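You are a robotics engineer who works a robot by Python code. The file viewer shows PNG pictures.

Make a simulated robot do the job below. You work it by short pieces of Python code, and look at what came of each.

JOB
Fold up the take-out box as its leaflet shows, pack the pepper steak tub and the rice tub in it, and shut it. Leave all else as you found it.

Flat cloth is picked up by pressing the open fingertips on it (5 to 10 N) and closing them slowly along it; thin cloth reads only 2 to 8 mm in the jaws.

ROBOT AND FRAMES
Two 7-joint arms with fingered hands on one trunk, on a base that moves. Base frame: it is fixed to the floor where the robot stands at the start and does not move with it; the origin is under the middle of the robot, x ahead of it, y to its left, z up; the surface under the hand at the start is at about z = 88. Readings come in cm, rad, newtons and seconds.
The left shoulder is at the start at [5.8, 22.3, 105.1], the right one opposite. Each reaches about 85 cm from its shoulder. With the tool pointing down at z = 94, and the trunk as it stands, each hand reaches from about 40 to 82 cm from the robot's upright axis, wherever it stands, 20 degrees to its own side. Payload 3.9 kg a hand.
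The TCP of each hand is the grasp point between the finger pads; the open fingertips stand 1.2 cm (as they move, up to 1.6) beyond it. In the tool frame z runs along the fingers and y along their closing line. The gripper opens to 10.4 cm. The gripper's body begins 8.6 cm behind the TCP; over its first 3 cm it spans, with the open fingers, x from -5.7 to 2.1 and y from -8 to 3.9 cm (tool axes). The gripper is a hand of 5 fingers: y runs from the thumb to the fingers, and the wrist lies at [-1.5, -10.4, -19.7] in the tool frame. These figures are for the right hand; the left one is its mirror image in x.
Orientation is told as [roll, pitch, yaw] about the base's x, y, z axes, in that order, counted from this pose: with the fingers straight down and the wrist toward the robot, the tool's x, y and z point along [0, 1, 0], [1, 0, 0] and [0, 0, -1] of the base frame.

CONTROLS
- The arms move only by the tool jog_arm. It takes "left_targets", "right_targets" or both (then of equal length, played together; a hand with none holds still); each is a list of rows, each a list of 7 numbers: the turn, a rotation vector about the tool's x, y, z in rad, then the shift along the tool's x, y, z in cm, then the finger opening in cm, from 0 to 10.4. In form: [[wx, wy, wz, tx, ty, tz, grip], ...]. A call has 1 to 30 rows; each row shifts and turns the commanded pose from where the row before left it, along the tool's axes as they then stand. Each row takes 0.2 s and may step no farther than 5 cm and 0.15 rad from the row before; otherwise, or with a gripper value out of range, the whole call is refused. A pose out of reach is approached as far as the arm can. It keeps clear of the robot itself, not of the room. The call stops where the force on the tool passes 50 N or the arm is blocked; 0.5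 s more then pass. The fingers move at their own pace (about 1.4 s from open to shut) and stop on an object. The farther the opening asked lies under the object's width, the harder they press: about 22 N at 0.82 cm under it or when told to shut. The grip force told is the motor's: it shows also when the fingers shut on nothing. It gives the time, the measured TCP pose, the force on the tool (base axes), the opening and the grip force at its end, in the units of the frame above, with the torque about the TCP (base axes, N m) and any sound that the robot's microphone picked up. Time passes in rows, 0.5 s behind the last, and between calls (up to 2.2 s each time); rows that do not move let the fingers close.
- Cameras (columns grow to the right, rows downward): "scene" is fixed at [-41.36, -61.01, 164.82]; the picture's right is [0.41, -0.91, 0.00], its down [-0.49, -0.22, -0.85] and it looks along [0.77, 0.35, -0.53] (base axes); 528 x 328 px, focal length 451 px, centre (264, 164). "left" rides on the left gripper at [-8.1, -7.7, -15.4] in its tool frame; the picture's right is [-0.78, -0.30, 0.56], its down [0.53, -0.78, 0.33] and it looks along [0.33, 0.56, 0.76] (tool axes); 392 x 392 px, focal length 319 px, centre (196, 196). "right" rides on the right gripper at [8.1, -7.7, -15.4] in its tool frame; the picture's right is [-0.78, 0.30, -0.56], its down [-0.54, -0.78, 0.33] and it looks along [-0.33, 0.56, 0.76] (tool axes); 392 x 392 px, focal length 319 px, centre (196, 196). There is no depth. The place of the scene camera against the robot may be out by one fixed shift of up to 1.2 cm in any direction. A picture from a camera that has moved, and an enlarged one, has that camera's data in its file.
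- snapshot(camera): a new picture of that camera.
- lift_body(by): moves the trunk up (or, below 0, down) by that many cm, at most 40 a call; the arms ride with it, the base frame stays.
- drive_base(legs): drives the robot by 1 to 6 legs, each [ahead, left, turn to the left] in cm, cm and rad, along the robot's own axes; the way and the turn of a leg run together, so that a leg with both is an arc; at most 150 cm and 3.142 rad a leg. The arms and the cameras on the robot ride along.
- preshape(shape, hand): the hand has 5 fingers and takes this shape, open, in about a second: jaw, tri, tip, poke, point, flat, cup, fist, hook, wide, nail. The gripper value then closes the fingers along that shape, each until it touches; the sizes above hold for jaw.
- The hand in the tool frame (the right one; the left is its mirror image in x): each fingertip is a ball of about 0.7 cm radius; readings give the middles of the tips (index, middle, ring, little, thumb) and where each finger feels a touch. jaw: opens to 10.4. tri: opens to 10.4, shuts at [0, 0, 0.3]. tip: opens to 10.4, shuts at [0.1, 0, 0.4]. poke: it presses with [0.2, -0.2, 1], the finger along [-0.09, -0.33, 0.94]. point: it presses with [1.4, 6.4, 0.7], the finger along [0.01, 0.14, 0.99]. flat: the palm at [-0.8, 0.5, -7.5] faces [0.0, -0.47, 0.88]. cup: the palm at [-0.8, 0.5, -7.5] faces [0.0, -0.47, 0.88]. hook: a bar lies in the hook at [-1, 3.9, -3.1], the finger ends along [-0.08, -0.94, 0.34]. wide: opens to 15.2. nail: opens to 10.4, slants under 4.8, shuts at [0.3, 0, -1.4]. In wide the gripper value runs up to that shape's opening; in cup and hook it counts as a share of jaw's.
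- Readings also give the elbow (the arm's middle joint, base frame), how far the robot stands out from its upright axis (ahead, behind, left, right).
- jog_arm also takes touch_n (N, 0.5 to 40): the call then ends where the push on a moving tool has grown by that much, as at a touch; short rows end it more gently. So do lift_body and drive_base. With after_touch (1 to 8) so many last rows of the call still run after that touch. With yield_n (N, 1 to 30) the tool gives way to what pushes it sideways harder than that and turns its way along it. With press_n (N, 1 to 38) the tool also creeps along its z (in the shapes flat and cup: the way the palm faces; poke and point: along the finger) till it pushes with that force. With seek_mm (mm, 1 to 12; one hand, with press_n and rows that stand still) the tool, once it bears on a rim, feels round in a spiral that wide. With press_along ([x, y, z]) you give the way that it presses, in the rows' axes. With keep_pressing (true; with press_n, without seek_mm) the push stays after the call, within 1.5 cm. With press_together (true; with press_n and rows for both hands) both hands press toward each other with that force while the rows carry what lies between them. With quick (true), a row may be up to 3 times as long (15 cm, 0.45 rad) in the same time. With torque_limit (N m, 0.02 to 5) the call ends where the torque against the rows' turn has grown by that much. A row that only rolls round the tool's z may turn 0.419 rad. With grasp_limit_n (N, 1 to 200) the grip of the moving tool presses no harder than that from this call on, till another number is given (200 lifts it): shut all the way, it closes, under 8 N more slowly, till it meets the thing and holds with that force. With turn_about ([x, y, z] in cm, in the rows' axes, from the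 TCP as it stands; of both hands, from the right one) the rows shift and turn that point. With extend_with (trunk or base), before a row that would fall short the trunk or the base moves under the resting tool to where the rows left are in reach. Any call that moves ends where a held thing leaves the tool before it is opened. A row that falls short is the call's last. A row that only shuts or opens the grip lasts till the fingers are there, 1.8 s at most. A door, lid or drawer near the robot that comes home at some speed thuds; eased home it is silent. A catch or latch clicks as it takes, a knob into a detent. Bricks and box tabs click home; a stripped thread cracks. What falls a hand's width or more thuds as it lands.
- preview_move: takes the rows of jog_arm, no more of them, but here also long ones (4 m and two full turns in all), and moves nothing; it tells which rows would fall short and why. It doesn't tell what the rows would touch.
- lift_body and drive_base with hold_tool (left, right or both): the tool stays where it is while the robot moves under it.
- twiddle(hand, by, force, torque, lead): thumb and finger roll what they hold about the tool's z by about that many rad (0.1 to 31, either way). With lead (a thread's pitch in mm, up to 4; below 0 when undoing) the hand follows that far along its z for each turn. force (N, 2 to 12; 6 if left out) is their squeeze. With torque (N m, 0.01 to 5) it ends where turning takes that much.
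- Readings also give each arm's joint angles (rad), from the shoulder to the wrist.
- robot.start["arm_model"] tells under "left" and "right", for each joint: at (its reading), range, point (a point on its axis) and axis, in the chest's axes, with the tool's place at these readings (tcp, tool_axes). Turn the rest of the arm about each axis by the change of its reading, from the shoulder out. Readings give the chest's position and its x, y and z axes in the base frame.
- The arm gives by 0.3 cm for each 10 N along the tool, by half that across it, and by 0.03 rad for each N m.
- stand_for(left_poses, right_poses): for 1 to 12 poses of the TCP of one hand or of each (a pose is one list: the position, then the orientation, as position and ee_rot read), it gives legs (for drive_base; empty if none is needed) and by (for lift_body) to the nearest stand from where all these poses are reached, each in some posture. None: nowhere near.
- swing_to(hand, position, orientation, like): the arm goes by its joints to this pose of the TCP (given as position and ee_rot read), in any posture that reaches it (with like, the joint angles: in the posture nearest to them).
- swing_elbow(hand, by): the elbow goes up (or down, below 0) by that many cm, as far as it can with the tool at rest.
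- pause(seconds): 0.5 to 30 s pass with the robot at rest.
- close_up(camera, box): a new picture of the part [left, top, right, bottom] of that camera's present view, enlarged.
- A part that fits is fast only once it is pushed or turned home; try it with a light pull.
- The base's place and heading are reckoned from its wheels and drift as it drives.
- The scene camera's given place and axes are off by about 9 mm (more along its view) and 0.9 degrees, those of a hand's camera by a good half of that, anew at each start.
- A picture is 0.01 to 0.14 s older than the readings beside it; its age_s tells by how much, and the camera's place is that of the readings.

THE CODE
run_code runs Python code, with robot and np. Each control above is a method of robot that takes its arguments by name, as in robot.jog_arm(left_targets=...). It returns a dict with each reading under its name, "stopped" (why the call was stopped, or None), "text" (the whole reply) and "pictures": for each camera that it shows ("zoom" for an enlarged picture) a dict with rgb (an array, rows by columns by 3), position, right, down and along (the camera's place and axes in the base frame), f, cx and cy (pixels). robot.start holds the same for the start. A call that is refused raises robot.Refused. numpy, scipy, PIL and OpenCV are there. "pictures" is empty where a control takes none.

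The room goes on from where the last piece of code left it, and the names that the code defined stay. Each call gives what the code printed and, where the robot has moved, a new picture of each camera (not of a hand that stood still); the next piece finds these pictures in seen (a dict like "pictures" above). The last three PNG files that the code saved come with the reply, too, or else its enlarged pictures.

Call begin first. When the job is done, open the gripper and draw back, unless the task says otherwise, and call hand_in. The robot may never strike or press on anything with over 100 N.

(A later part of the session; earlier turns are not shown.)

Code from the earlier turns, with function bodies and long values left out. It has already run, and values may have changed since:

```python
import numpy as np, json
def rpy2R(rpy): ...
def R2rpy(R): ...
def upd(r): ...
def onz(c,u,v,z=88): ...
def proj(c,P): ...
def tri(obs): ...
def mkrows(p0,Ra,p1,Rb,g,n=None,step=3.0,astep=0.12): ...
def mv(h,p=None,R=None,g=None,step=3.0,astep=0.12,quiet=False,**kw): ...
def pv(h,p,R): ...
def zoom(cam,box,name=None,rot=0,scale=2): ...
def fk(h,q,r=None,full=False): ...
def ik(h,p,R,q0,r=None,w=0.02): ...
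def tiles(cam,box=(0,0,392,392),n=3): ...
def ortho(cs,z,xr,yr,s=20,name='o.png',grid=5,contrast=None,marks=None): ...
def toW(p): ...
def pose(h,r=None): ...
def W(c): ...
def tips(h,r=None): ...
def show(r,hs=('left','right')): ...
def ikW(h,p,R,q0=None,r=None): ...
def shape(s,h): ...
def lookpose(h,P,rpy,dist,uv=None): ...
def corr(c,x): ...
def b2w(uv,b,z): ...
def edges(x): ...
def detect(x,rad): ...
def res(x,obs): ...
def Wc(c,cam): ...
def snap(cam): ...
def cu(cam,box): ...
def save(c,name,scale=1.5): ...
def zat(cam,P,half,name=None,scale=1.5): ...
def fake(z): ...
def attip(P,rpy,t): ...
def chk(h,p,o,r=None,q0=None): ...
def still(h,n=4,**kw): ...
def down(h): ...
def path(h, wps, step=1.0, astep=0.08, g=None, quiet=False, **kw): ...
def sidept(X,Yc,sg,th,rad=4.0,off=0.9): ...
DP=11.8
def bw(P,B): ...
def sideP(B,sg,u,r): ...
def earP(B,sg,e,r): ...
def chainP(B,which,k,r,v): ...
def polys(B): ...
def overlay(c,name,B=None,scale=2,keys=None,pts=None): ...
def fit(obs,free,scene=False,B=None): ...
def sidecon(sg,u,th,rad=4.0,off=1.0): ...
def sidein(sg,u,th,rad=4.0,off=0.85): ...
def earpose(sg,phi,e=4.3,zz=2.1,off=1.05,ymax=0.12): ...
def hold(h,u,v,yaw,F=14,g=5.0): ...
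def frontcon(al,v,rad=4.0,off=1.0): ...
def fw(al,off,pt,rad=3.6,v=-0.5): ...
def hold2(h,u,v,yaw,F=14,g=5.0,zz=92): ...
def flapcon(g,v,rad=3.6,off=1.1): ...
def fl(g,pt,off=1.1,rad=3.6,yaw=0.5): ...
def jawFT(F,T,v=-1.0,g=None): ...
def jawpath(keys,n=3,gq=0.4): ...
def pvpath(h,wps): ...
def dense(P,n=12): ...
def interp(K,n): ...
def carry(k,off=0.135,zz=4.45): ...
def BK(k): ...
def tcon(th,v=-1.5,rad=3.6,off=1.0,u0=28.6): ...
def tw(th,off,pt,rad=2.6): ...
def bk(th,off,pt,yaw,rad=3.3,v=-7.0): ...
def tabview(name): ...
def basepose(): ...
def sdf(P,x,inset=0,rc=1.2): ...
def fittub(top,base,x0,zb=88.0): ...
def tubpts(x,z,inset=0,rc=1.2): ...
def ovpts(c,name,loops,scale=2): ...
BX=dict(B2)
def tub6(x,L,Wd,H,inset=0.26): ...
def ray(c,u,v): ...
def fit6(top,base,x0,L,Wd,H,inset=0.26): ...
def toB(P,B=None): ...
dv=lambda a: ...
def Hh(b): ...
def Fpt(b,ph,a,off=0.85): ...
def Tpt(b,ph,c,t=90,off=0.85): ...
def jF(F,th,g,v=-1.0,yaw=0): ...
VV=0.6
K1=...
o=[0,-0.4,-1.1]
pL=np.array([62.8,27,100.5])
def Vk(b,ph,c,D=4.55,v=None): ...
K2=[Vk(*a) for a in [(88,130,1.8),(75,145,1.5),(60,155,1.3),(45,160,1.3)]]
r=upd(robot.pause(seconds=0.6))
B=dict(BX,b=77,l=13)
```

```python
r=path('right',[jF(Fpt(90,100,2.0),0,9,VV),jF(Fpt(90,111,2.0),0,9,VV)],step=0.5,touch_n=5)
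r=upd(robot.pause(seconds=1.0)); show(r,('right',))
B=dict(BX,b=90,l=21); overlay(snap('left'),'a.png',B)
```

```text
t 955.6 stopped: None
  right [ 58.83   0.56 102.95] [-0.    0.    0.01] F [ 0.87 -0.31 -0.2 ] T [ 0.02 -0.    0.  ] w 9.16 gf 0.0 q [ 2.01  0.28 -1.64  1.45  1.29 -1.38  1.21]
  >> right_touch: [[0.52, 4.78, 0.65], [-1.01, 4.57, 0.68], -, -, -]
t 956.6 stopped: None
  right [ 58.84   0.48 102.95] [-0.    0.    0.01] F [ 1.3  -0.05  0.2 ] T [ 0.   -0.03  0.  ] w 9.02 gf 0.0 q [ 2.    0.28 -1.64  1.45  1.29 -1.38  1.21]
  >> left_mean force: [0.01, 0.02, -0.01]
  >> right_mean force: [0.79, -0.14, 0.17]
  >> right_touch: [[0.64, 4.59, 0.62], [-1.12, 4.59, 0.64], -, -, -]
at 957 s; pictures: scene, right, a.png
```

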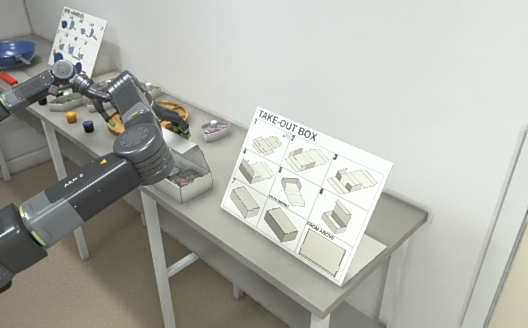

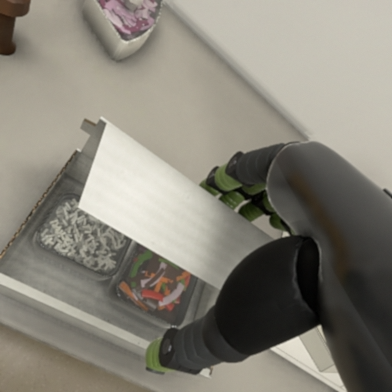

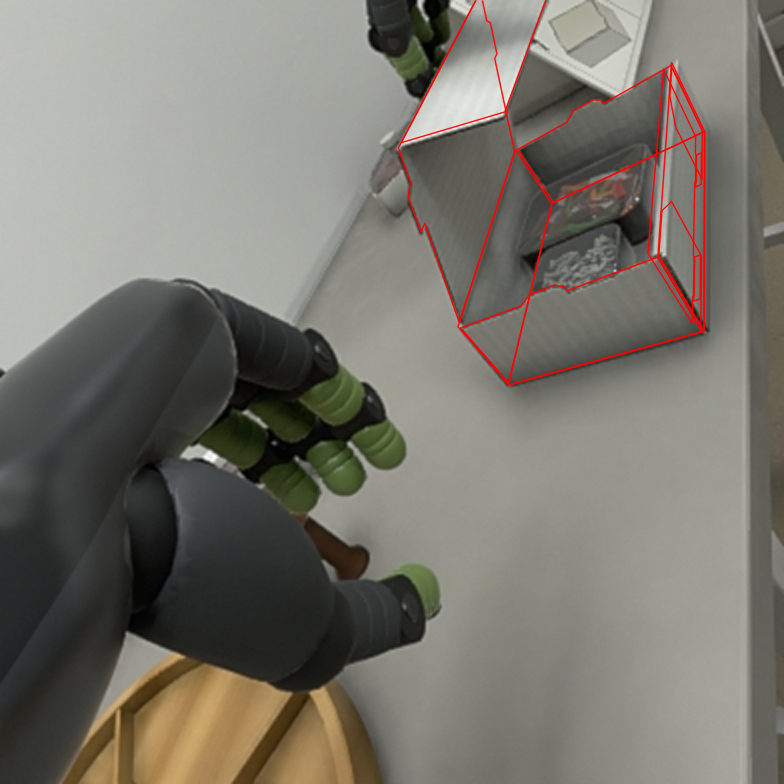

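```python
kV=Vk(90,136,1.7); print(kV)
ks=[jF(Fpt(90,117,2.1),-3,8.0,VV),jF(Fpt(90,122,2.2),-5,7.0,VV),jF(Fpt(90,127,2.4),-7,6.0,VV),jF(Fpt(90,131,2.6),-9,5.0,VV),jF(Fpt(90,134,2.8),-10,4.1,VV)]
r=path('right',ks,step=0.45,touch_n=5)
r=upd(robot.pause(seconds=1.0)); show(r,('right',)); print(toB(tips('right')))
B=dict(BX,b=90,l=44); overlay(snap('left'),'a.png',B)
```

```text
(array([ 58.97,   0.52, 100.77]), [0, np.float64(0.17323913798865212), np.float64(0.016051465601464858)], 3.15)
t 958.8 stopped: None
  right [ 58.76   0.63 101.15] [0.   0.17 0.01] F [0.43 0.27 1.  ] T [ 0.02 -0.03  0.05] w 4.86 gf 5.1 q [ 1.99  0.23 -1.65  1.3   1.44 -1.41  1.09]
  >> right_touch: [-, [-1.3, 3.2, 1.11], -, -, -]
t 959.8 stopped: None
  right [ 58.75   0.62 101.12] [0.   0.17 0.02] F [1.63 0.51 0.8 ] T [ 0.03 -0.03  0.02] w 4.37 gf 4.9 q [ 1.99  0.23 -1.65  1.3   1.44 -1.41  1.09]
  >> left_mean force: [0.16, 0.06, 0.03]
  >> right_mean force: [0.87, -0.44, 0.51]
  >> right_touch: [-, [-1.55, 2.89, 1.2], -, -, -]
[[ 6.79  1.24 12.16]
 [ 6.94 -0.34 12.1 ]
 [ 7.98 -2.13 12.3 ]
 [ 7.02 -3.5  13.66]
 [ 1.58  0.77 13.23]]
at 960 s; pictures: scene, right, a.png
```

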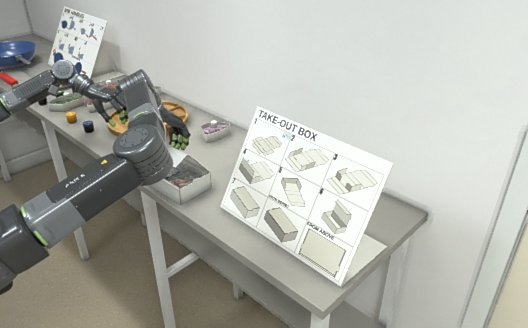

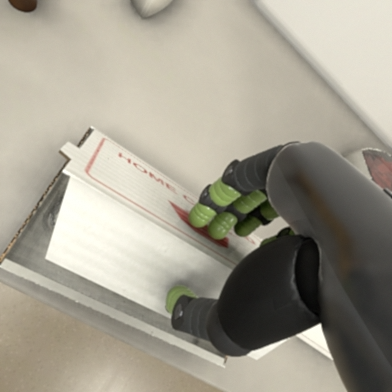

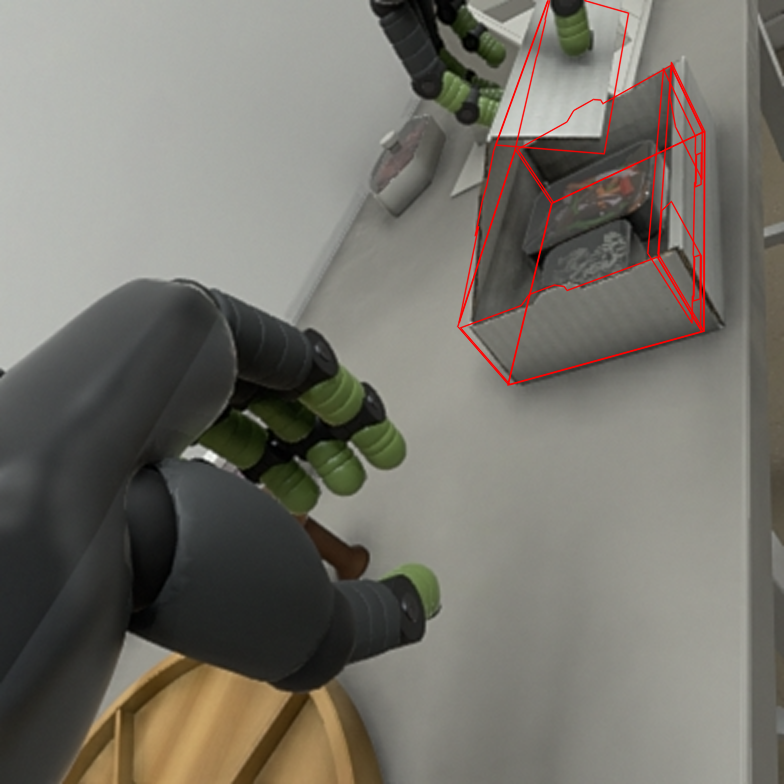

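```python
LZ=cu('left',[205,20,385,200]); save(LZ,'z.png',2)
RZ=cu('right',[0,110,250,360]); save(RZ,'z2.png',2)
```

```text
at 960 s; pictures: z.png, z2.png
```

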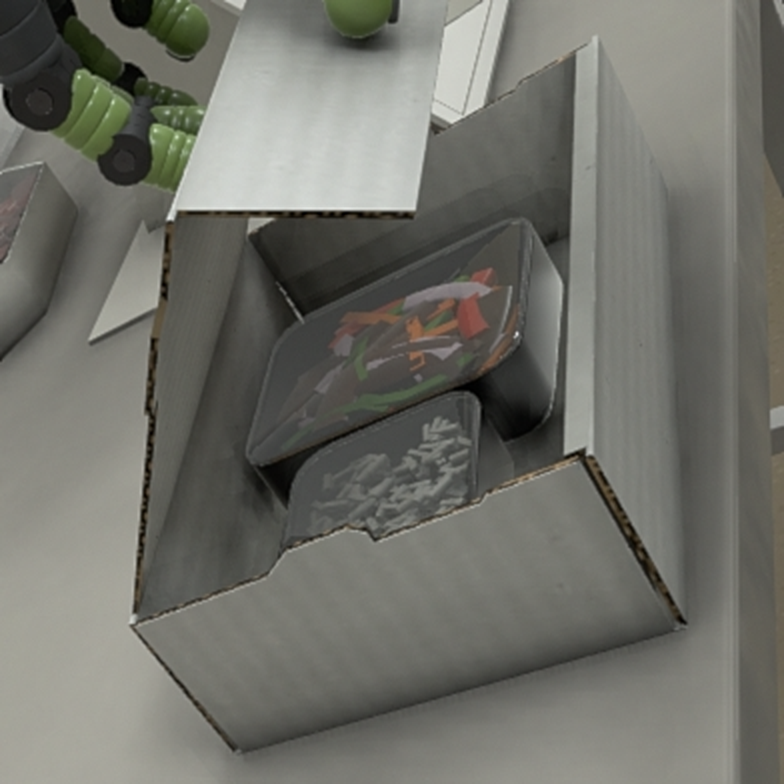

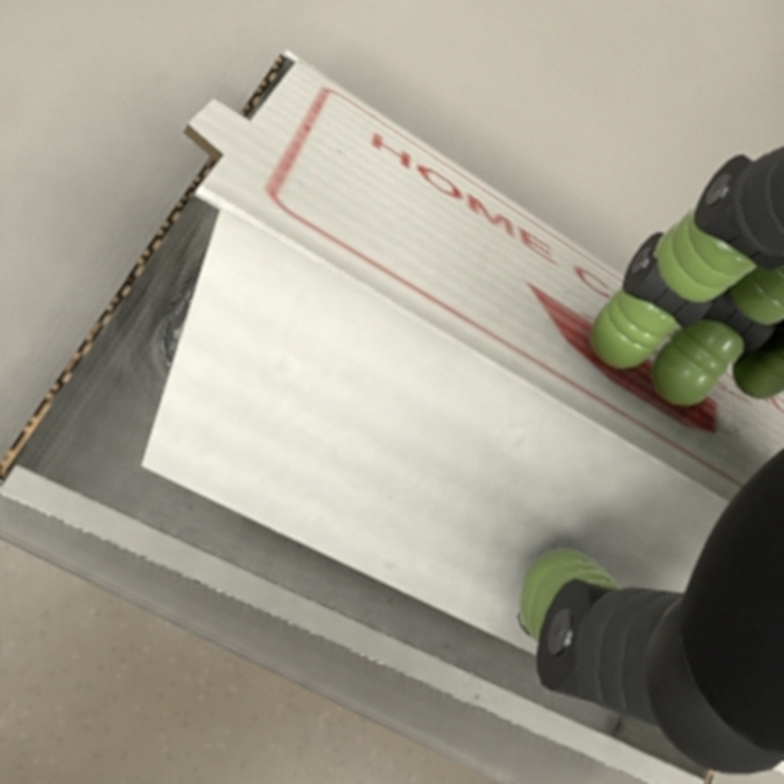

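```python
obs=[(LZ,(-0.05,-9.8,5.55),(597,38),2),(LZ,(-0.05,9.8,-0.05),(686,626),2),(LZ,(-0.05,9.8,5.55),(592,452),2),(LZ,(11.8,9.8,-0.05),(238,754),2),(LZ,(11.65,9.75,5.4),(137,628),2),
(LZ,lambda B:chainP(B,'b',0,5.5,9.65),(133,618),2),(LZ,lambda B:chainP(B,'b',1,11.3,9.3),(170,220),2),(LZ,lambda B:chainP(B,'b',2,4.8,7.7),(415,214),2),
(RZ,lambda B:chainP(B,'b',1,11.3,9.3),(197,192),2),(RZ,lambda B:chainP(B,'b',2,4.8,7.7),(142,464),2),(RZ,lambda B:chainP(B,'b',0,5.5,9.65),(287,52),2)]
B2=fit(obs,['X','Y','a','b','l','t'],B=dict(BX,b=90,l=44))
BX=dict(B2); tp=toB(tips('right')); print(tp)
C=Hh(BX['b'])+11.3*dv(BX['b']+BX['l']); ph=BX['b']+BX['l']
for i in (0,1,4):
    d=tp[i][[0,2]]-C; print(i,'along lid',d@dv(ph),'normal lid',d@dv(ph-90))
```

```text
{'X': 53.986, 'Y': -0.105, 'a': 0.03, 'b': 88.997, 'l': 39.87, 't': 93.27} res cm [-0.09 -0.15  0.01  0.03 -0.11 -0.04  0.08 -0.03 -0.01 -0.13 -0.14  0.07 -0.06 -0.09 -0.05  0.03 -0.06  0.03 -0.08  0.03 -0.07  0.04]
[[ 7.62  1.08 12.16]
 [ 7.75 -0.5  12.1 ]
 [ 8.77 -2.31 12.3 ]
 [ 7.79 -3.67 13.66]
 [ 2.4   0.68 13.23]]
0 along lid -3.4290770859343813 normal lid 0.8536495173319265
1 along lid -3.5574742949061076 normal lid 0.9172581098570656
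4 along lid 0.6776962498358079 normal lid -2.5411678088615135
at 960 s; pictures: none, as the robot has not moved
```

```python
def Vk(b,ph,c,t=90,D=5.45,v=None,g=4.1,off=0.78):
    T=Tpt(b,ph,c,t,off); a=min(np.arange(0.5,10,0.02),key=lambda a:abs(np.linalg.norm(Fpt(b,ph,a)-T)-D)); k=jawFT(Fpt(b,ph,a),T,VV if v is None else v,g=D-1.4); 
    print((b,ph),'a',round(a,1),'pitch',round(-np.degrees(k[1][1])),'T',T); return (k[0],k[1],g)
ks=[Vk(88,139,2.1,98),Vk(85,149,1.6,103)]
r=path('right',ks,step=0.4,touch_n=5)
r=upd(robot.pause(seconds=0.8)); show(r,('right',)); print(toB(tips('right')))
B=dict(BX,b=85,l=64,t=103); LZ=cu('left',[205,20,385,200]); overlay(LZ,'a.png',B)
```

```text
(88, 139) a 4.0 pitch -7 T [ 1.67 11.57]
(85, 149) a 4.4 pitch -3 T [ 1.36 10.02]
t 962.0 stopped: None
  right [58.07  0.61 98.53] [0.   0.05 0.03] F [-0.26  0.12  3.9 ] T [-0.07 -0.11 -0.01] w 4.36 gf 5.3 q [ 1.96  0.29 -1.69  1.49  1.28 -1.33  1.24]
  >> right_touch: [-, [-1.11, 2.76, 1.16], -, -, [-0.04, -1.83, 0.32]]
t 962.8 stopped: None
  right [58.08  0.6  98.53] [0.   0.05 0.03] F [-1.79  0.5   1.1 ] T [-0.01 -0.07  0.02] w 4.36 gf 5.3 q [ 1.96  0.29 -1.69  1.49  1.28 -1.33  1.24]
  >> left_mean force: [-0.02, -0.04, -0.13]
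  >> right_mean force: [-0.88, 0.39, 2.21]
  >> right_touch: [-, [-1.14, 2.86, 1.12], -, -, [-0.03, -1.84, 0.4]]
[[ 7.03  1.12  9.94]
 [ 7.15 -0.51  9.94]
 [ 7.55 -2.13 10.26]
 [ 7.08 -3.62 11.45]
 [ 1.61  0.58 10.39]]
at 963 s; pictures: scene, right, a.png
```

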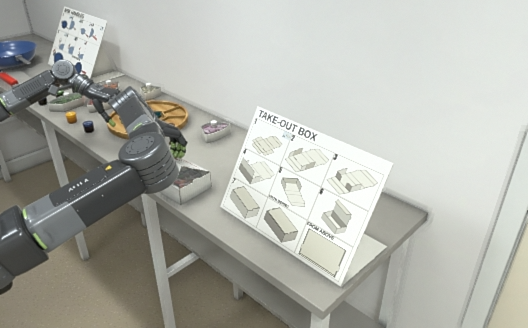

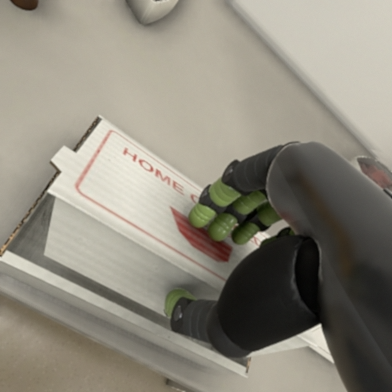

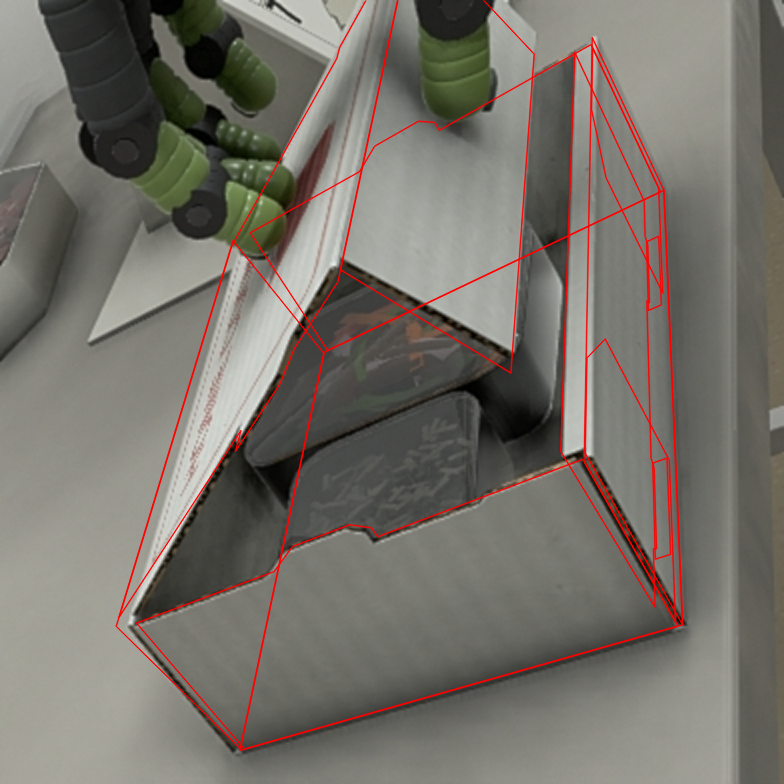

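```python
ks=[Vk(84,155,1.35,103),Vk(82,161,1.1,101)]
r=path('right',ks,step=0.3,touch_n=5)
r=upd(robot.pause(seconds=0.8)); show(r,('right',)); print(toB(tips('right')))
B=dict(BX,b=84,l=75,t=101); LZ=cu('left',[205,20,385,200]); overlay(LZ,'a.png',B)
```

```text
(84, 155) a 4.5 pitch 0 T [1.09 9.09]
(82, 161) a 4.5 pitch 3 T [0.96 8.14]
t 964.7 stopped: None
  right [57.48  0.53 96.76] [ 0.   -0.06  0.03] F [-0.05 -0.44  2.2 ] T [-0.03 -0.04 -0.01] w 3.87 gf 0.4 q [ 1.94  0.33 -1.73  1.63  1.12 -1.31  1.39]
  >> right_touch: [-, [-1.13, 2.59, 1.22], -, -, [0.01, -2.05, 0.36]]
t 965.6 stopped: None
  right [57.46  0.54 96.72] [-0.   -0.06  0.03] F [ 0.   -0.85  1.3 ] T [-0.02 -0.05  0.01] w 3.93 gf 0.6 q [ 1.94  0.33 -1.73  1.63  1.12 -1.31  1.39]
  >> left_mean force: [0.39, -0.07, -0.1]
  >> right_mean force: [-0.79, -0.3, 1.48]
  >> right_touch: [-, [-1.17, 2.58, 1.23], -, -, [0.03, -2.16, 0.51]]
[[ 6.39  1.16  8.49]
 [ 6.32 -0.57  8.4 ]
 [ 6.65 -2.06  8.75]
 [ 5.89 -3.76  9.85]
 [ 0.74  0.45  8.19]]
at 966 s; pictures: scene, right, a.png
```

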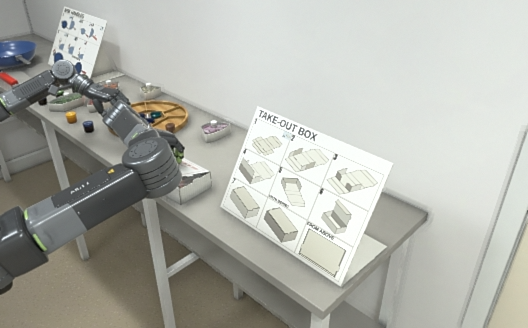

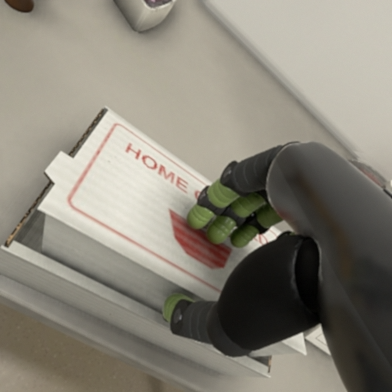

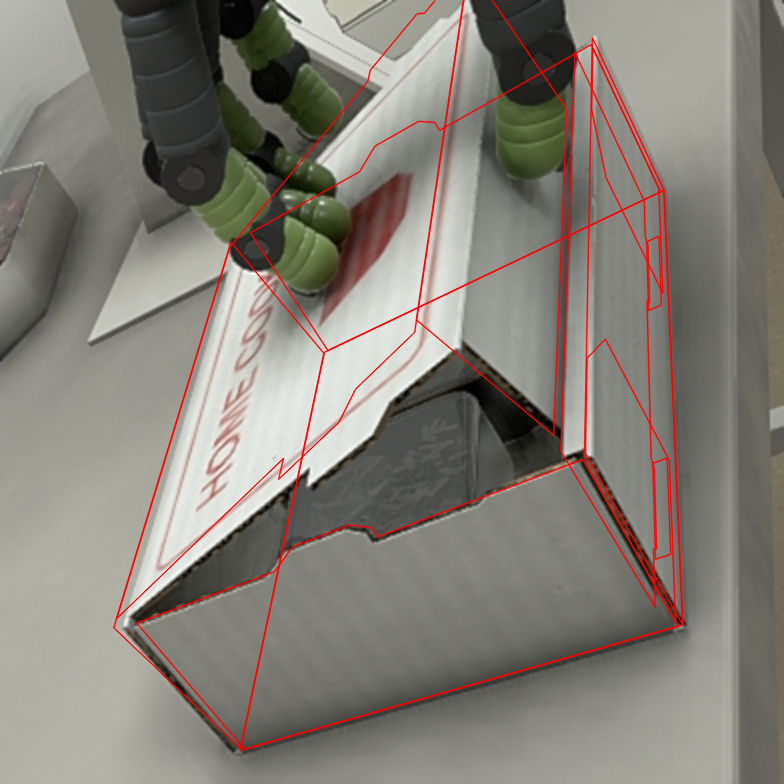

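```python
ks=[Vk(78,162,0.9,99),Vk(71,163,0.75,97)]
r=path('right',ks,step=0.25,touch_n=5)
r=upd(robot.pause(seconds=0.8)); show(r,('right',)); print(toB(tips('right')))
B=dict(BX,b=73,l=91,t=98); LZ=cu('left',[205,20,385,200]); overlay(LZ,'a.png',B)
```

```text
(78, 162) a 4.5 pitch 2 T [1.29 8.1 ]
(71, 163) a 4.5 pitch 1 T [1.89 7.9 ]
t 967.2 stopped: None
  right [58.54  0.67 96.49] [ 0.   -0.03  0.03] F [-0.77 -1.36  1.7 ] T [-0.01 -0.05 -0.05] w 3.95 gf 0.7 q [ 1.93  0.31 -1.72  1.55  1.16 -1.29  1.32]
  >> right_touch: [-, [-0.95, 2.57, 1.18], -, -, [-0.09, -2.06, 0.49]]
t 968.0 stopped: None
  right [58.53  0.67 96.48] [ 0.   -0.03  0.03] F [-0.51 -0.62  1.6 ] T [-0.04 -0.06 -0.03] w 3.95 gf 0.3 q [ 1.93  0.31 -1.72  1.55  1.16 -1.29  1.32]
  >> left_mean force: [0.22, 0.36, 0.14]
  >> right_mean force: [-0.32, -0.6, 1.39]
  >> right_touch: [-, [-0.95, 2.57, 1.16], -, -, [-0.16, -2.08, 0.52]]
[[ 7.45  1.28  8.17]
 [ 7.39 -0.45  8.07]
 [ 7.74 -1.94  8.41]
 [ 7.03 -3.65  9.51]
 [ 1.79  0.53  8.02]]
at 968 s; pictures: scene, right, a.png
```

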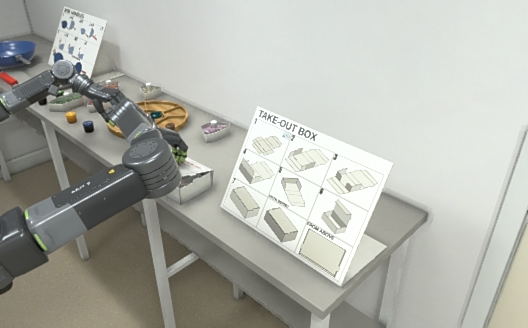

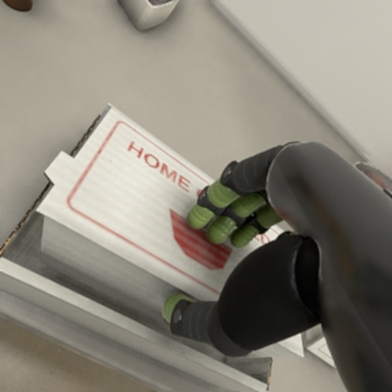

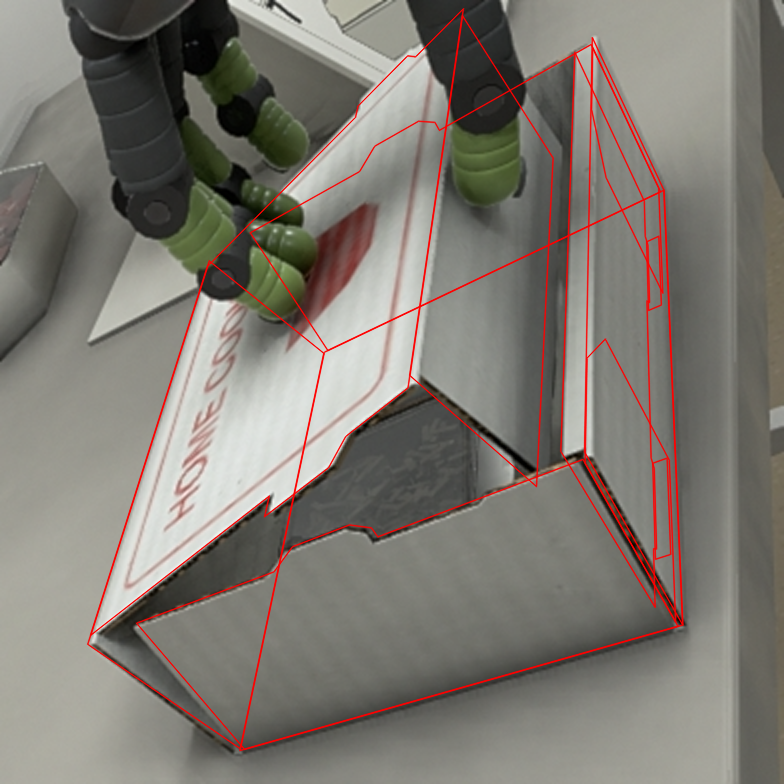

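```python
ks=[Vk(70,169.5,0.65,95),Vk(62,169,0.6,93)]
r=path('right',ks,step=0.25,touch_n=5)
r=upd(robot.pause(seconds=0.8)); show(r,('right',)); print(toB(tips('right')))
B=dict(BX,b=63,l=107,t=94); LZ=cu('left',[205,20,385,200]); overlay(LZ,'a.png',B)
```

```text
(70, 169.5) a 4.5 pitch 6 T [1.73 6.66]
(62, 169) a 4.5 pitch 5 T [2.43 6.53]
t 970.1 stopped: None
  right [59.3   0.72 95.09] [-0.   -0.08  0.03] F [-0.62  0.51  1.4 ] T [-0.03 -0.06  0.01] w 3.95 gf 0.5 q [ 1.93  0.31 -1.76  1.58  1.09 -1.26  1.39]
  >> right_touch: [-, [-0.77, 2.64, 1.17], -, -, [0.01, -2.08, 0.55]]
t 970.9 stopped: None
  right [59.31  0.73 95.11] [-0.   -0.08  0.03] F [-1.45 -0.12  0.5 ] T [-0.04 -0.04  0.02] w 3.92 gf 0.0 q [ 1.93  0.31 -1.76  1.58  1.09 -1.26  1.39]
  >> left_mean force: [-0.01, -0.11, 0.0]
  >> right_mean force: [-0.87, -0.14, 0.75]
  >> right_touch: [-, [-0.84, 2.66, 1.2], -, -, [0.05, -2.08, 0.59]]
[[ 8.24  1.29  6.95]
 [ 8.17 -0.44  6.87]
 [ 8.5  -1.93  7.23]
 [ 7.71 -3.62  8.31]
 [ 2.62  0.71  6.45]]
at 971 s; pictures: scene, right, a.png
```

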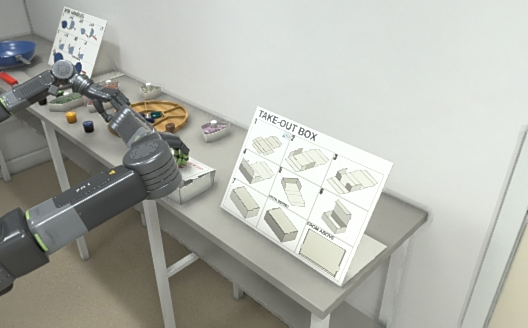

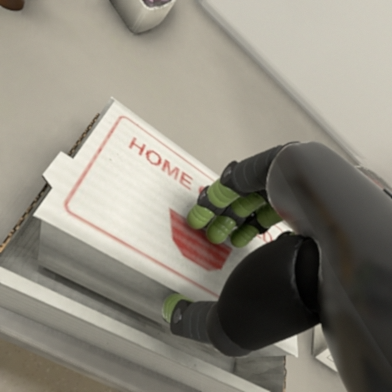

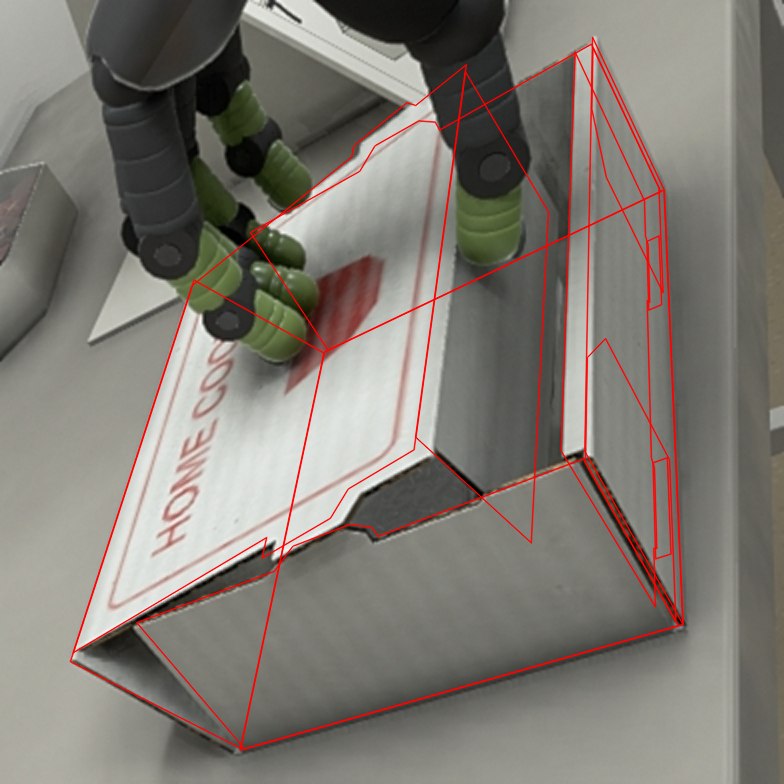

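```python
p,R=pose('right')
r=mv('right',p+[0.6,0.02,-0.08],R,step=0.15,touch_n=4)
for i in range(3):
    r=upd(robot.pause(seconds=10)); print([l for l in r['text'].split('\n') if 'right_mean' in l or 'right_touch' in l])
print(toB(tips('right')))
B=dict(BX,b=56,l=114,t=92); LZ=cu('left',[205,20,385,200]); overlay(LZ,'a.png',B)
```

```text
t 972.2 stopped: None
  right [59.76  0.82 95.04] [-0.   -0.08  0.03] F [-1.53  0.38  2.7 ] T [-0.02 -0.02  0.03] w 3.94 gf 0.5 q [ 1.93  0.3  -1.76  1.56  1.09 -1.25  1.37]
  >> right_touch: [-, [-0.64, 2.63, 1.21], -, -, [-0.05, -2.15, 0.52]]
['right_mean force: [-1.68, 0.49, 2.71]', 'right_touch: [-, [-0.69, 2.6, 1.19], -, -, [0.03, -2.23, 0.46]]']
['right_mean force: [-1.43, 0.54, 2.64]', 'right_touch: [-, [-0.77, 2.57, 1.18], -, -, [-0.01, -2.14, 0.48]]']
['right_mean force: [-1.41, 0.51, 2.58]', 'right_touch: [-, [-0.67, 2.62, 1.22], -, -, [0.0, -2.15, 0.54]]']
[[ 8.71  1.37  6.87]
 [ 8.57 -0.37  6.8 ]
 [ 8.97 -1.85  7.15]
 [ 8.19 -3.54  8.23]
 [ 3.04  0.66  6.48]]
at 1002 s; pictures: scene, right, a.png
```

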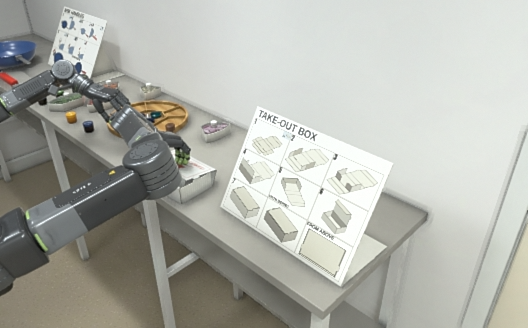

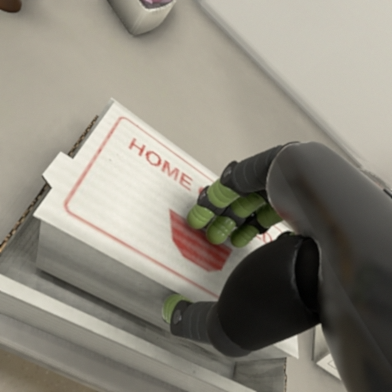

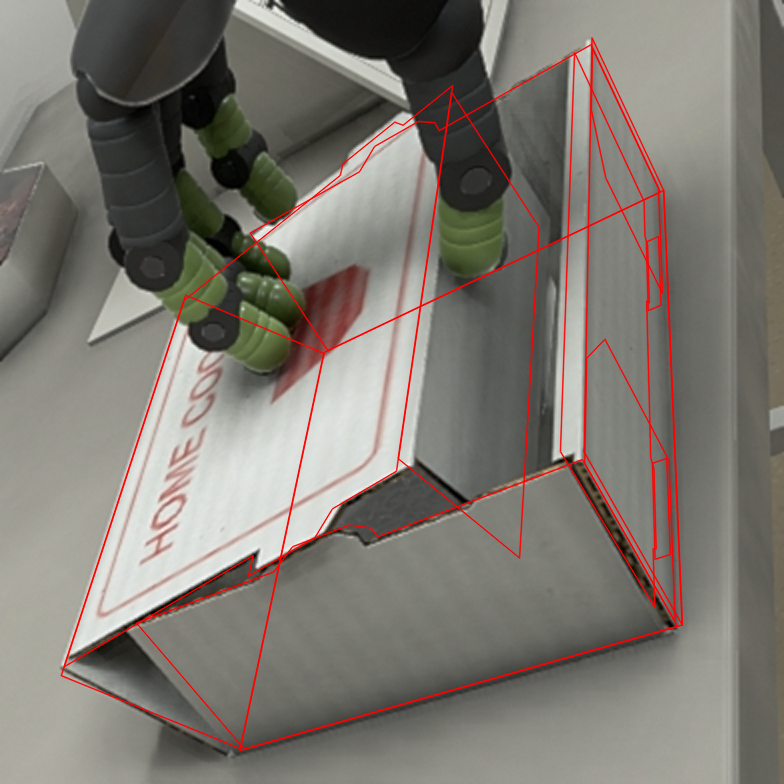

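```python
p,R=pose('right')
r=path('right',[(p+[-0.5,0,0.6],R),(p+[-0.6,0,2.5],R),(p+[0,0,6.0],R)],step=0.4,touch_n=5)
r=upd(robot.pause(seconds=2)); 
LZ=cu('left',[205,20,385,200]); save(LZ,'z.png',2)
```

```text
t 1003.4 stopped: stopped in row 4 (right hand): the held thing left the tool; the commanded pose is now the measured one
  right [59.28  0.66 95.43] [-0.   -0.08  0.03] F [-0.83  0.22  1.4 ] T [-0.02 -0.04  0.01] w 3.87 gf 0.0 q [ 1.93  0.31 -1.75  1.57  1.09 -1.26  1.38]
  >> right_touch: [-, [-0.77, 2.55, 1.21], -, -, [0.04, -2.1, 0.43]]
at 1005 s; pictures: scene, right, z.png
```

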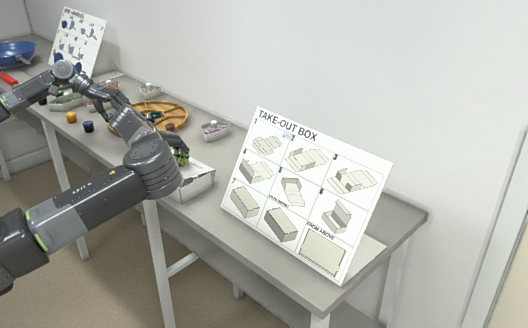

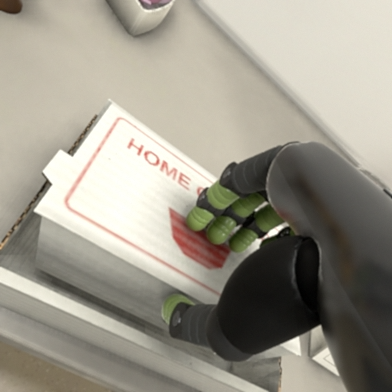

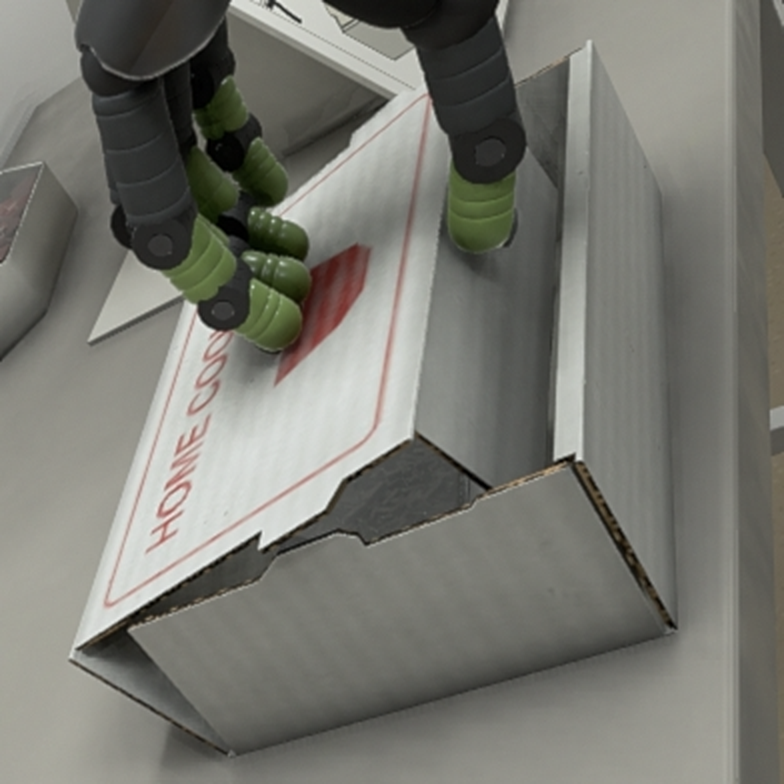

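```python
p,R=pose('right')
r=path('right',[(p+[-0.3,0,2.0],R,4.6),(p+[0,0,5.8],R,4.6)],step=0.4,touch_n=5)
r=upd(robot.pause(seconds=2)); show(r,('right',)); print(toB(tips('right')))
LZ=cu('left',[205,20,385,200]); save(LZ,'z.png',2)
```

```text
t 1009.7 stopped: None
  right [ 59.18   0.81 101.24] [-0.   -0.08  0.03] F [ 0.22 -0.02  0.  ] T [ 0.    0.   -0.01] w 4.43 gf 0.0 q [ 2.    0.3  -1.69  1.53  1.18 -1.32  1.29]
t 1011.7 stopped: None
  right [ 59.18   0.8  101.24] [-0.   -0.08  0.03] F [0.29 0.64 0.  ] T [-0.    0.01 -0.04] w 4.43 gf 0.0 q [ 2.    0.3  -1.69  1.53  1.18 -1.32  1.29]
  >> left_mean force: [-0.06, -0.06, 0.03]
  >> right_mean force: [0.03, -0.05, -0.07]
[[ 8.21  1.34 12.96]
 [ 8.25 -0.3  12.99]
 [ 8.32 -1.96 13.35]
 [ 8.32 -3.47 14.61]
 [ 2.2   0.73 12.56]]
at 1012 s; pictures: scene, right, z.png
```

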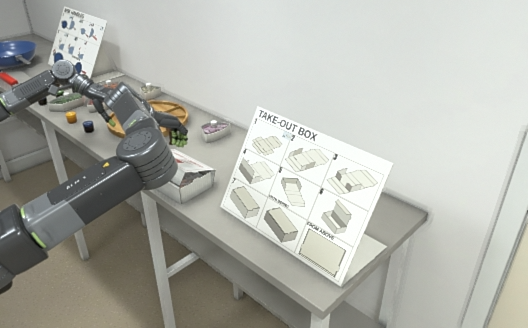

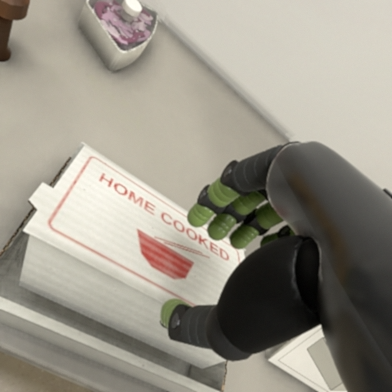

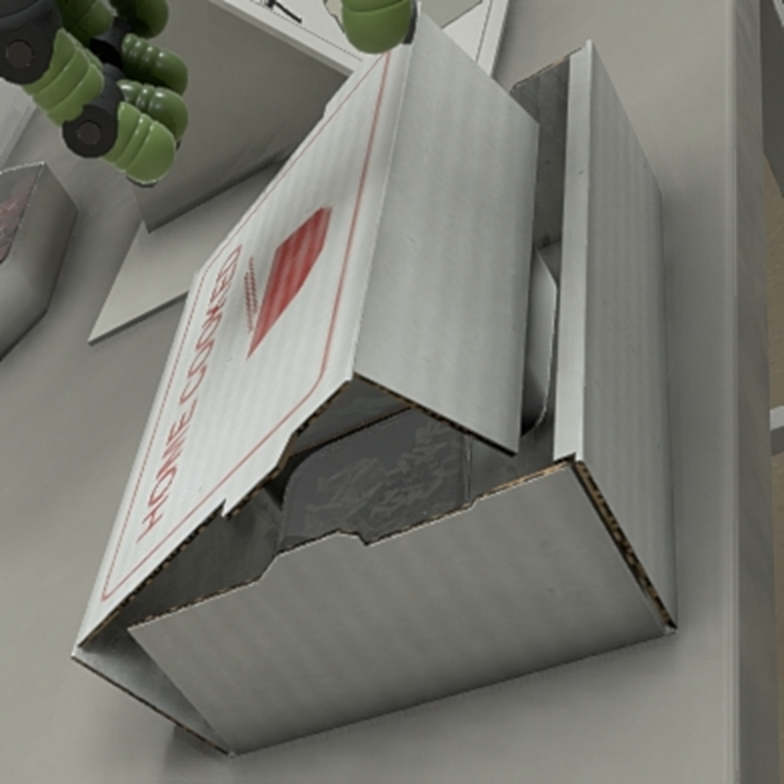

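```python
obs=[(LZ,(-0.05,-9.8,5.55),(589,40),2),(LZ,(-0.05,9.8,-0.05),(678,631),2),(LZ,(-0.05,9.8,5.55),(581,457),2),(LZ,(11.8,9.8,-0.05),(232,757),2),(LZ,(11.65,9.75,5.4),(128,631),2),
(LZ,lambda B:chainP(B,'b',0,5.5,9.65),(72,657),2),(LZ,lambda B:chainP(B,'b',1,11.3,9.3),(352,379),2),(LZ,lambda B:chainP(B,'b',2,4.8,7.7),(516,453),2),(LZ,lambda B:chainP(B,'b',2,4.8,-7.7),(539,124),2)]
B2=fit(obs,['X','Y','a','b','l','t'],B=dict(BX,b=65,l=90))
overlay(snap('right'),'a.png',B2)
```

```text
{'X': 54.156, 'Y': 0.03, 'a': 0.03, 'b': 68.772, 'l': 89.68, 't': 91.383} res cm [-0.04 -0.03  0.    0.07 -0.07  0.02  0.07  0.03  0.06 -0.06  0.05 -0.02 -0.09 -0.04  0.05 -0.    0.01  0.07]
at 1012 s; pictures: a.png
```

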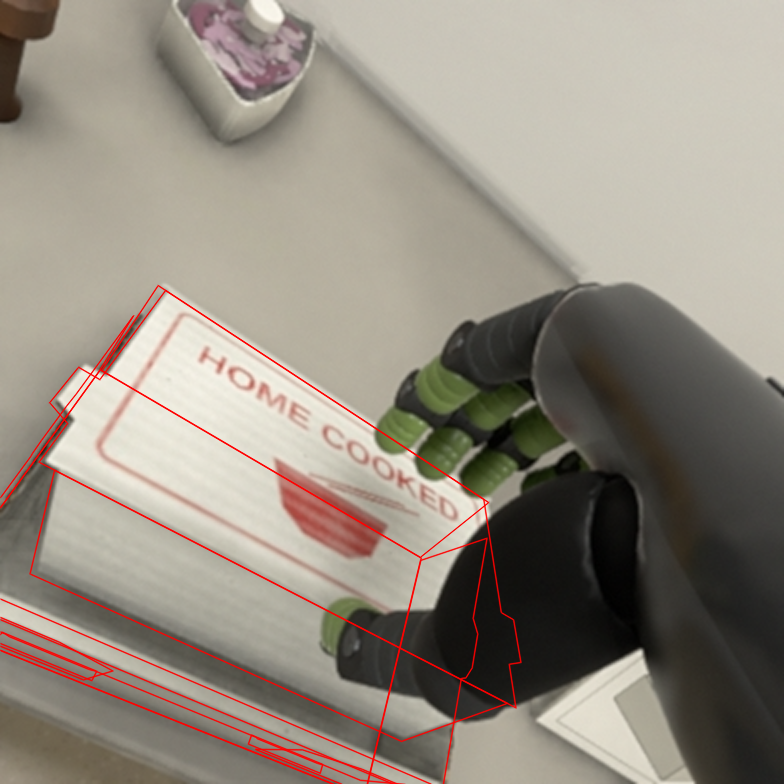

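```python
BX=dict(B2); BX['X']+=0.05
def Fb(b,h=4.2,off=0.82): return np.array([DP,0])+h*dv(b)+off*dv(b-90)
K3=[jF((15.6,9.5),-20,8,VV),jF((15.5,4.0),-30,8,VV),jF(Fb(69,off=1.0),-28,8,VV)]
K4=[jF(Fb(75),-23.5,8,VV),jF(Fb(80),-20.5,8,VV),jF(Fb(87),-17.5,8,VV),jF(Fb(90),-16,8,VV),jF(Fb(90),-13,8,VV)]
p,R=pose('right')
pre=[(p+[1.5,0,0.5],R,8.0)]
print(pvpath('right',pre+K3+K4))
r=path('right',pre,step=1,touch_n=4,quiet=True); r=still('right',3)
r=path('right',K3,step=0.6,astep=0.05,touch_n=3); print(toB(tips('right')))
LZ=cu('left',[195,20,385,210]); overlay(LZ,'a.png',BX)
```

```text
right hand would fall short: row 7, 8, 9 (row 7: the arm is stretched; short by 0.7 cm and 0.017 rad; another posture of the arm reaches the last pose; with extend_with the robot looks for a place from which the rows are in reach)
False
t 1017.1 stopped: None
  right [65.69  0.89 98.6 ] [0.   0.38 0.03] F [ 0.96 -1.13 -0.2 ] T [-0.02 -0.01 -0.02] w 8.28 gf 0.0 q [ 1.86 -0.29 -1.52  0.06  1.5  -1.49  0.34]
  >> right hand out of reach, approached as far as the arm can: row 11 (row 11: joint 4 at its end (1 is at the shoulder); short by 0.3 cm and 0.017 rad)
[[15.62  1.05  8.43]
 [15.71 -0.6   8.42]
 [15.83 -2.2   8.67]
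 [16.38 -3.78 10.03]
 [ 6.82  0.51 12.01]]
at 1017 s; pictures: scene, right, a.png
```

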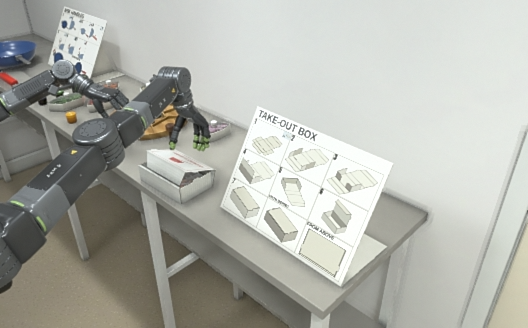

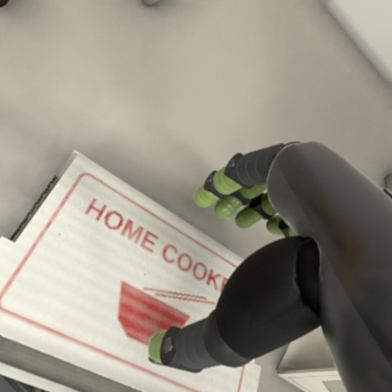

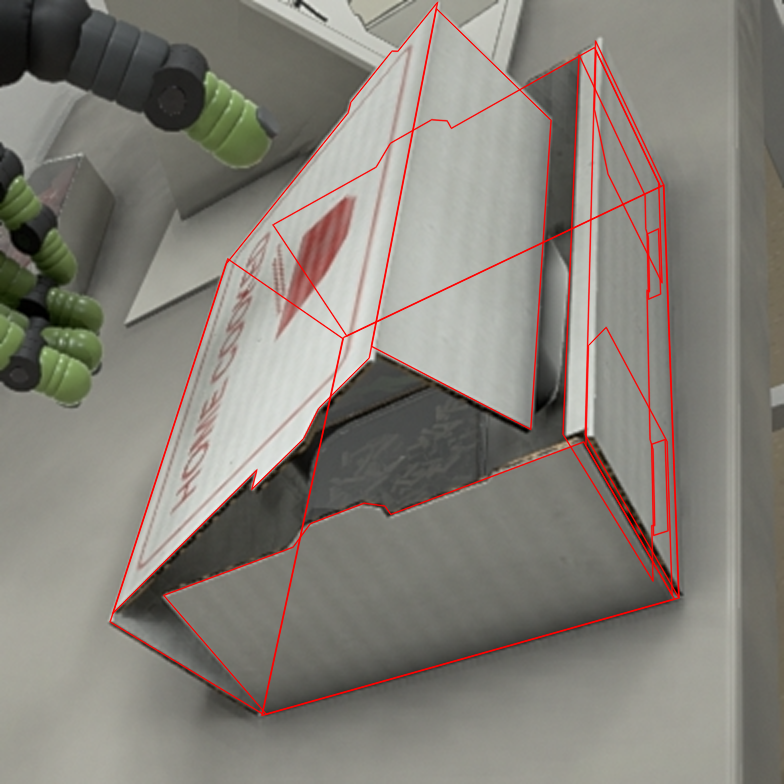

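```python
r=upd(robot.drive_base(legs=[[7,0,0]],hold_tool='both')); show(r); print(basepose())
LZ=cu('left',[195,20,385,210]); overlay(LZ,'a.png',BX)
print(pvpath('right',K3[1:]+K4))
```

```text
t 1017.9 stopped: None
  left [ 59.25  27.07 100.49] [ 0.  -0.4 -1.1] F [-0.46 -0.49  0.7 ] T [-0.02 -0.02 -0.02] w 2.93 gf 0.2 q [ 1.41  0.92 -0.96  1.28  2.07 -1.19 -0.88]
  right [65.72  0.78 98.73] [0.   0.38 0.03] F [ 0.44 -0.05  0.7 ] T [-0.04  0.01 -0.02] w 8.28 gf 0.1 q [ 1.86 -0.31 -1.52  0.01  1.5  -1.49  0.31]
  >> cut short: leg 1
(np.float64(0.47336450193631857), np.float64(0.5307787187770269), 0.021999999999999964)
right hand would fall short: row 1, 2, 3, 4 (row 1: the arm is stretched; short by 0.7 cm and 0.035 rad; another posture of the arm reaches the last pose; with extend_with the robot looks for a place from which the rows are in reach)
False
at 1018 s; pictures: scene, a.png
```

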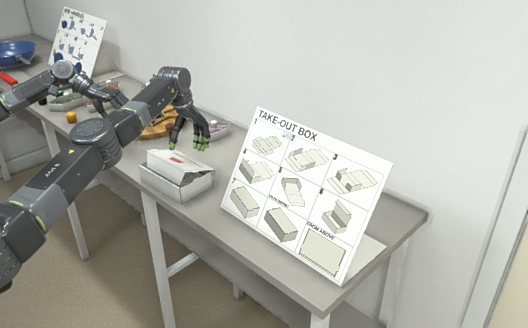

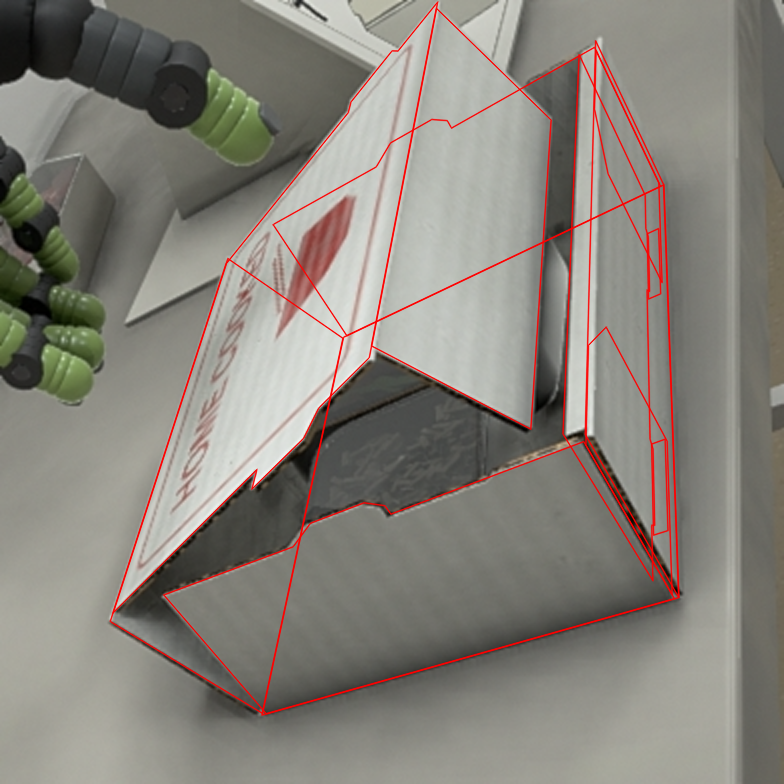

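```python
r=mv('right',[61,0.7,103],[0,0.1,0.03],step=1,astep=0.06,touch_n=4)
r=upd(robot.drive_base(legs=[[7,0,0]],hold_tool='both')); show(r); print(basepose())
LZ=cu('left',[195,20,385,210]); overlay(LZ,'a.png',BX)
print(pvpath('right',K3+K4))
```

```text
t 1022.0 stopped: None
  right [ 61.03   0.8  102.9 ] [-0.    0.1   0.03] F [ 0.18 -0.47 -0.2 ] T [-0.01  0.01 -0.05] w 8.28 gf 0.1 q [ 1.87  0.2  -1.43  1.22  1.23 -1.51  1.  ]
t 1024.5 stopped: None
  left [ 59.35  26.92 100.55] [-0.  -0.4 -1.1] F [ 0.48 -0.14 -0.1 ] T [-0.02  0.02  0.  ] w 2.93 gf 0.1 q [ 1.31  1.13 -0.93  1.61  2.11 -1.09 -0.78]
  right [ 61.16   0.7  102.96] [-0.01  0.1   0.03] F [-0.95 -0.89  0.  ] T [ 0.    0.   -0.02] w 8.28 gf 0.0 q [ 1.87  0.3  -1.4   1.55  1.23 -1.62  1.2 ]
(np.float64(7.380910527754938), np.float64(0.7160026405512304), 0.01799999999999996)
True
at 1025 s; pictures: scene, right, a.png
```

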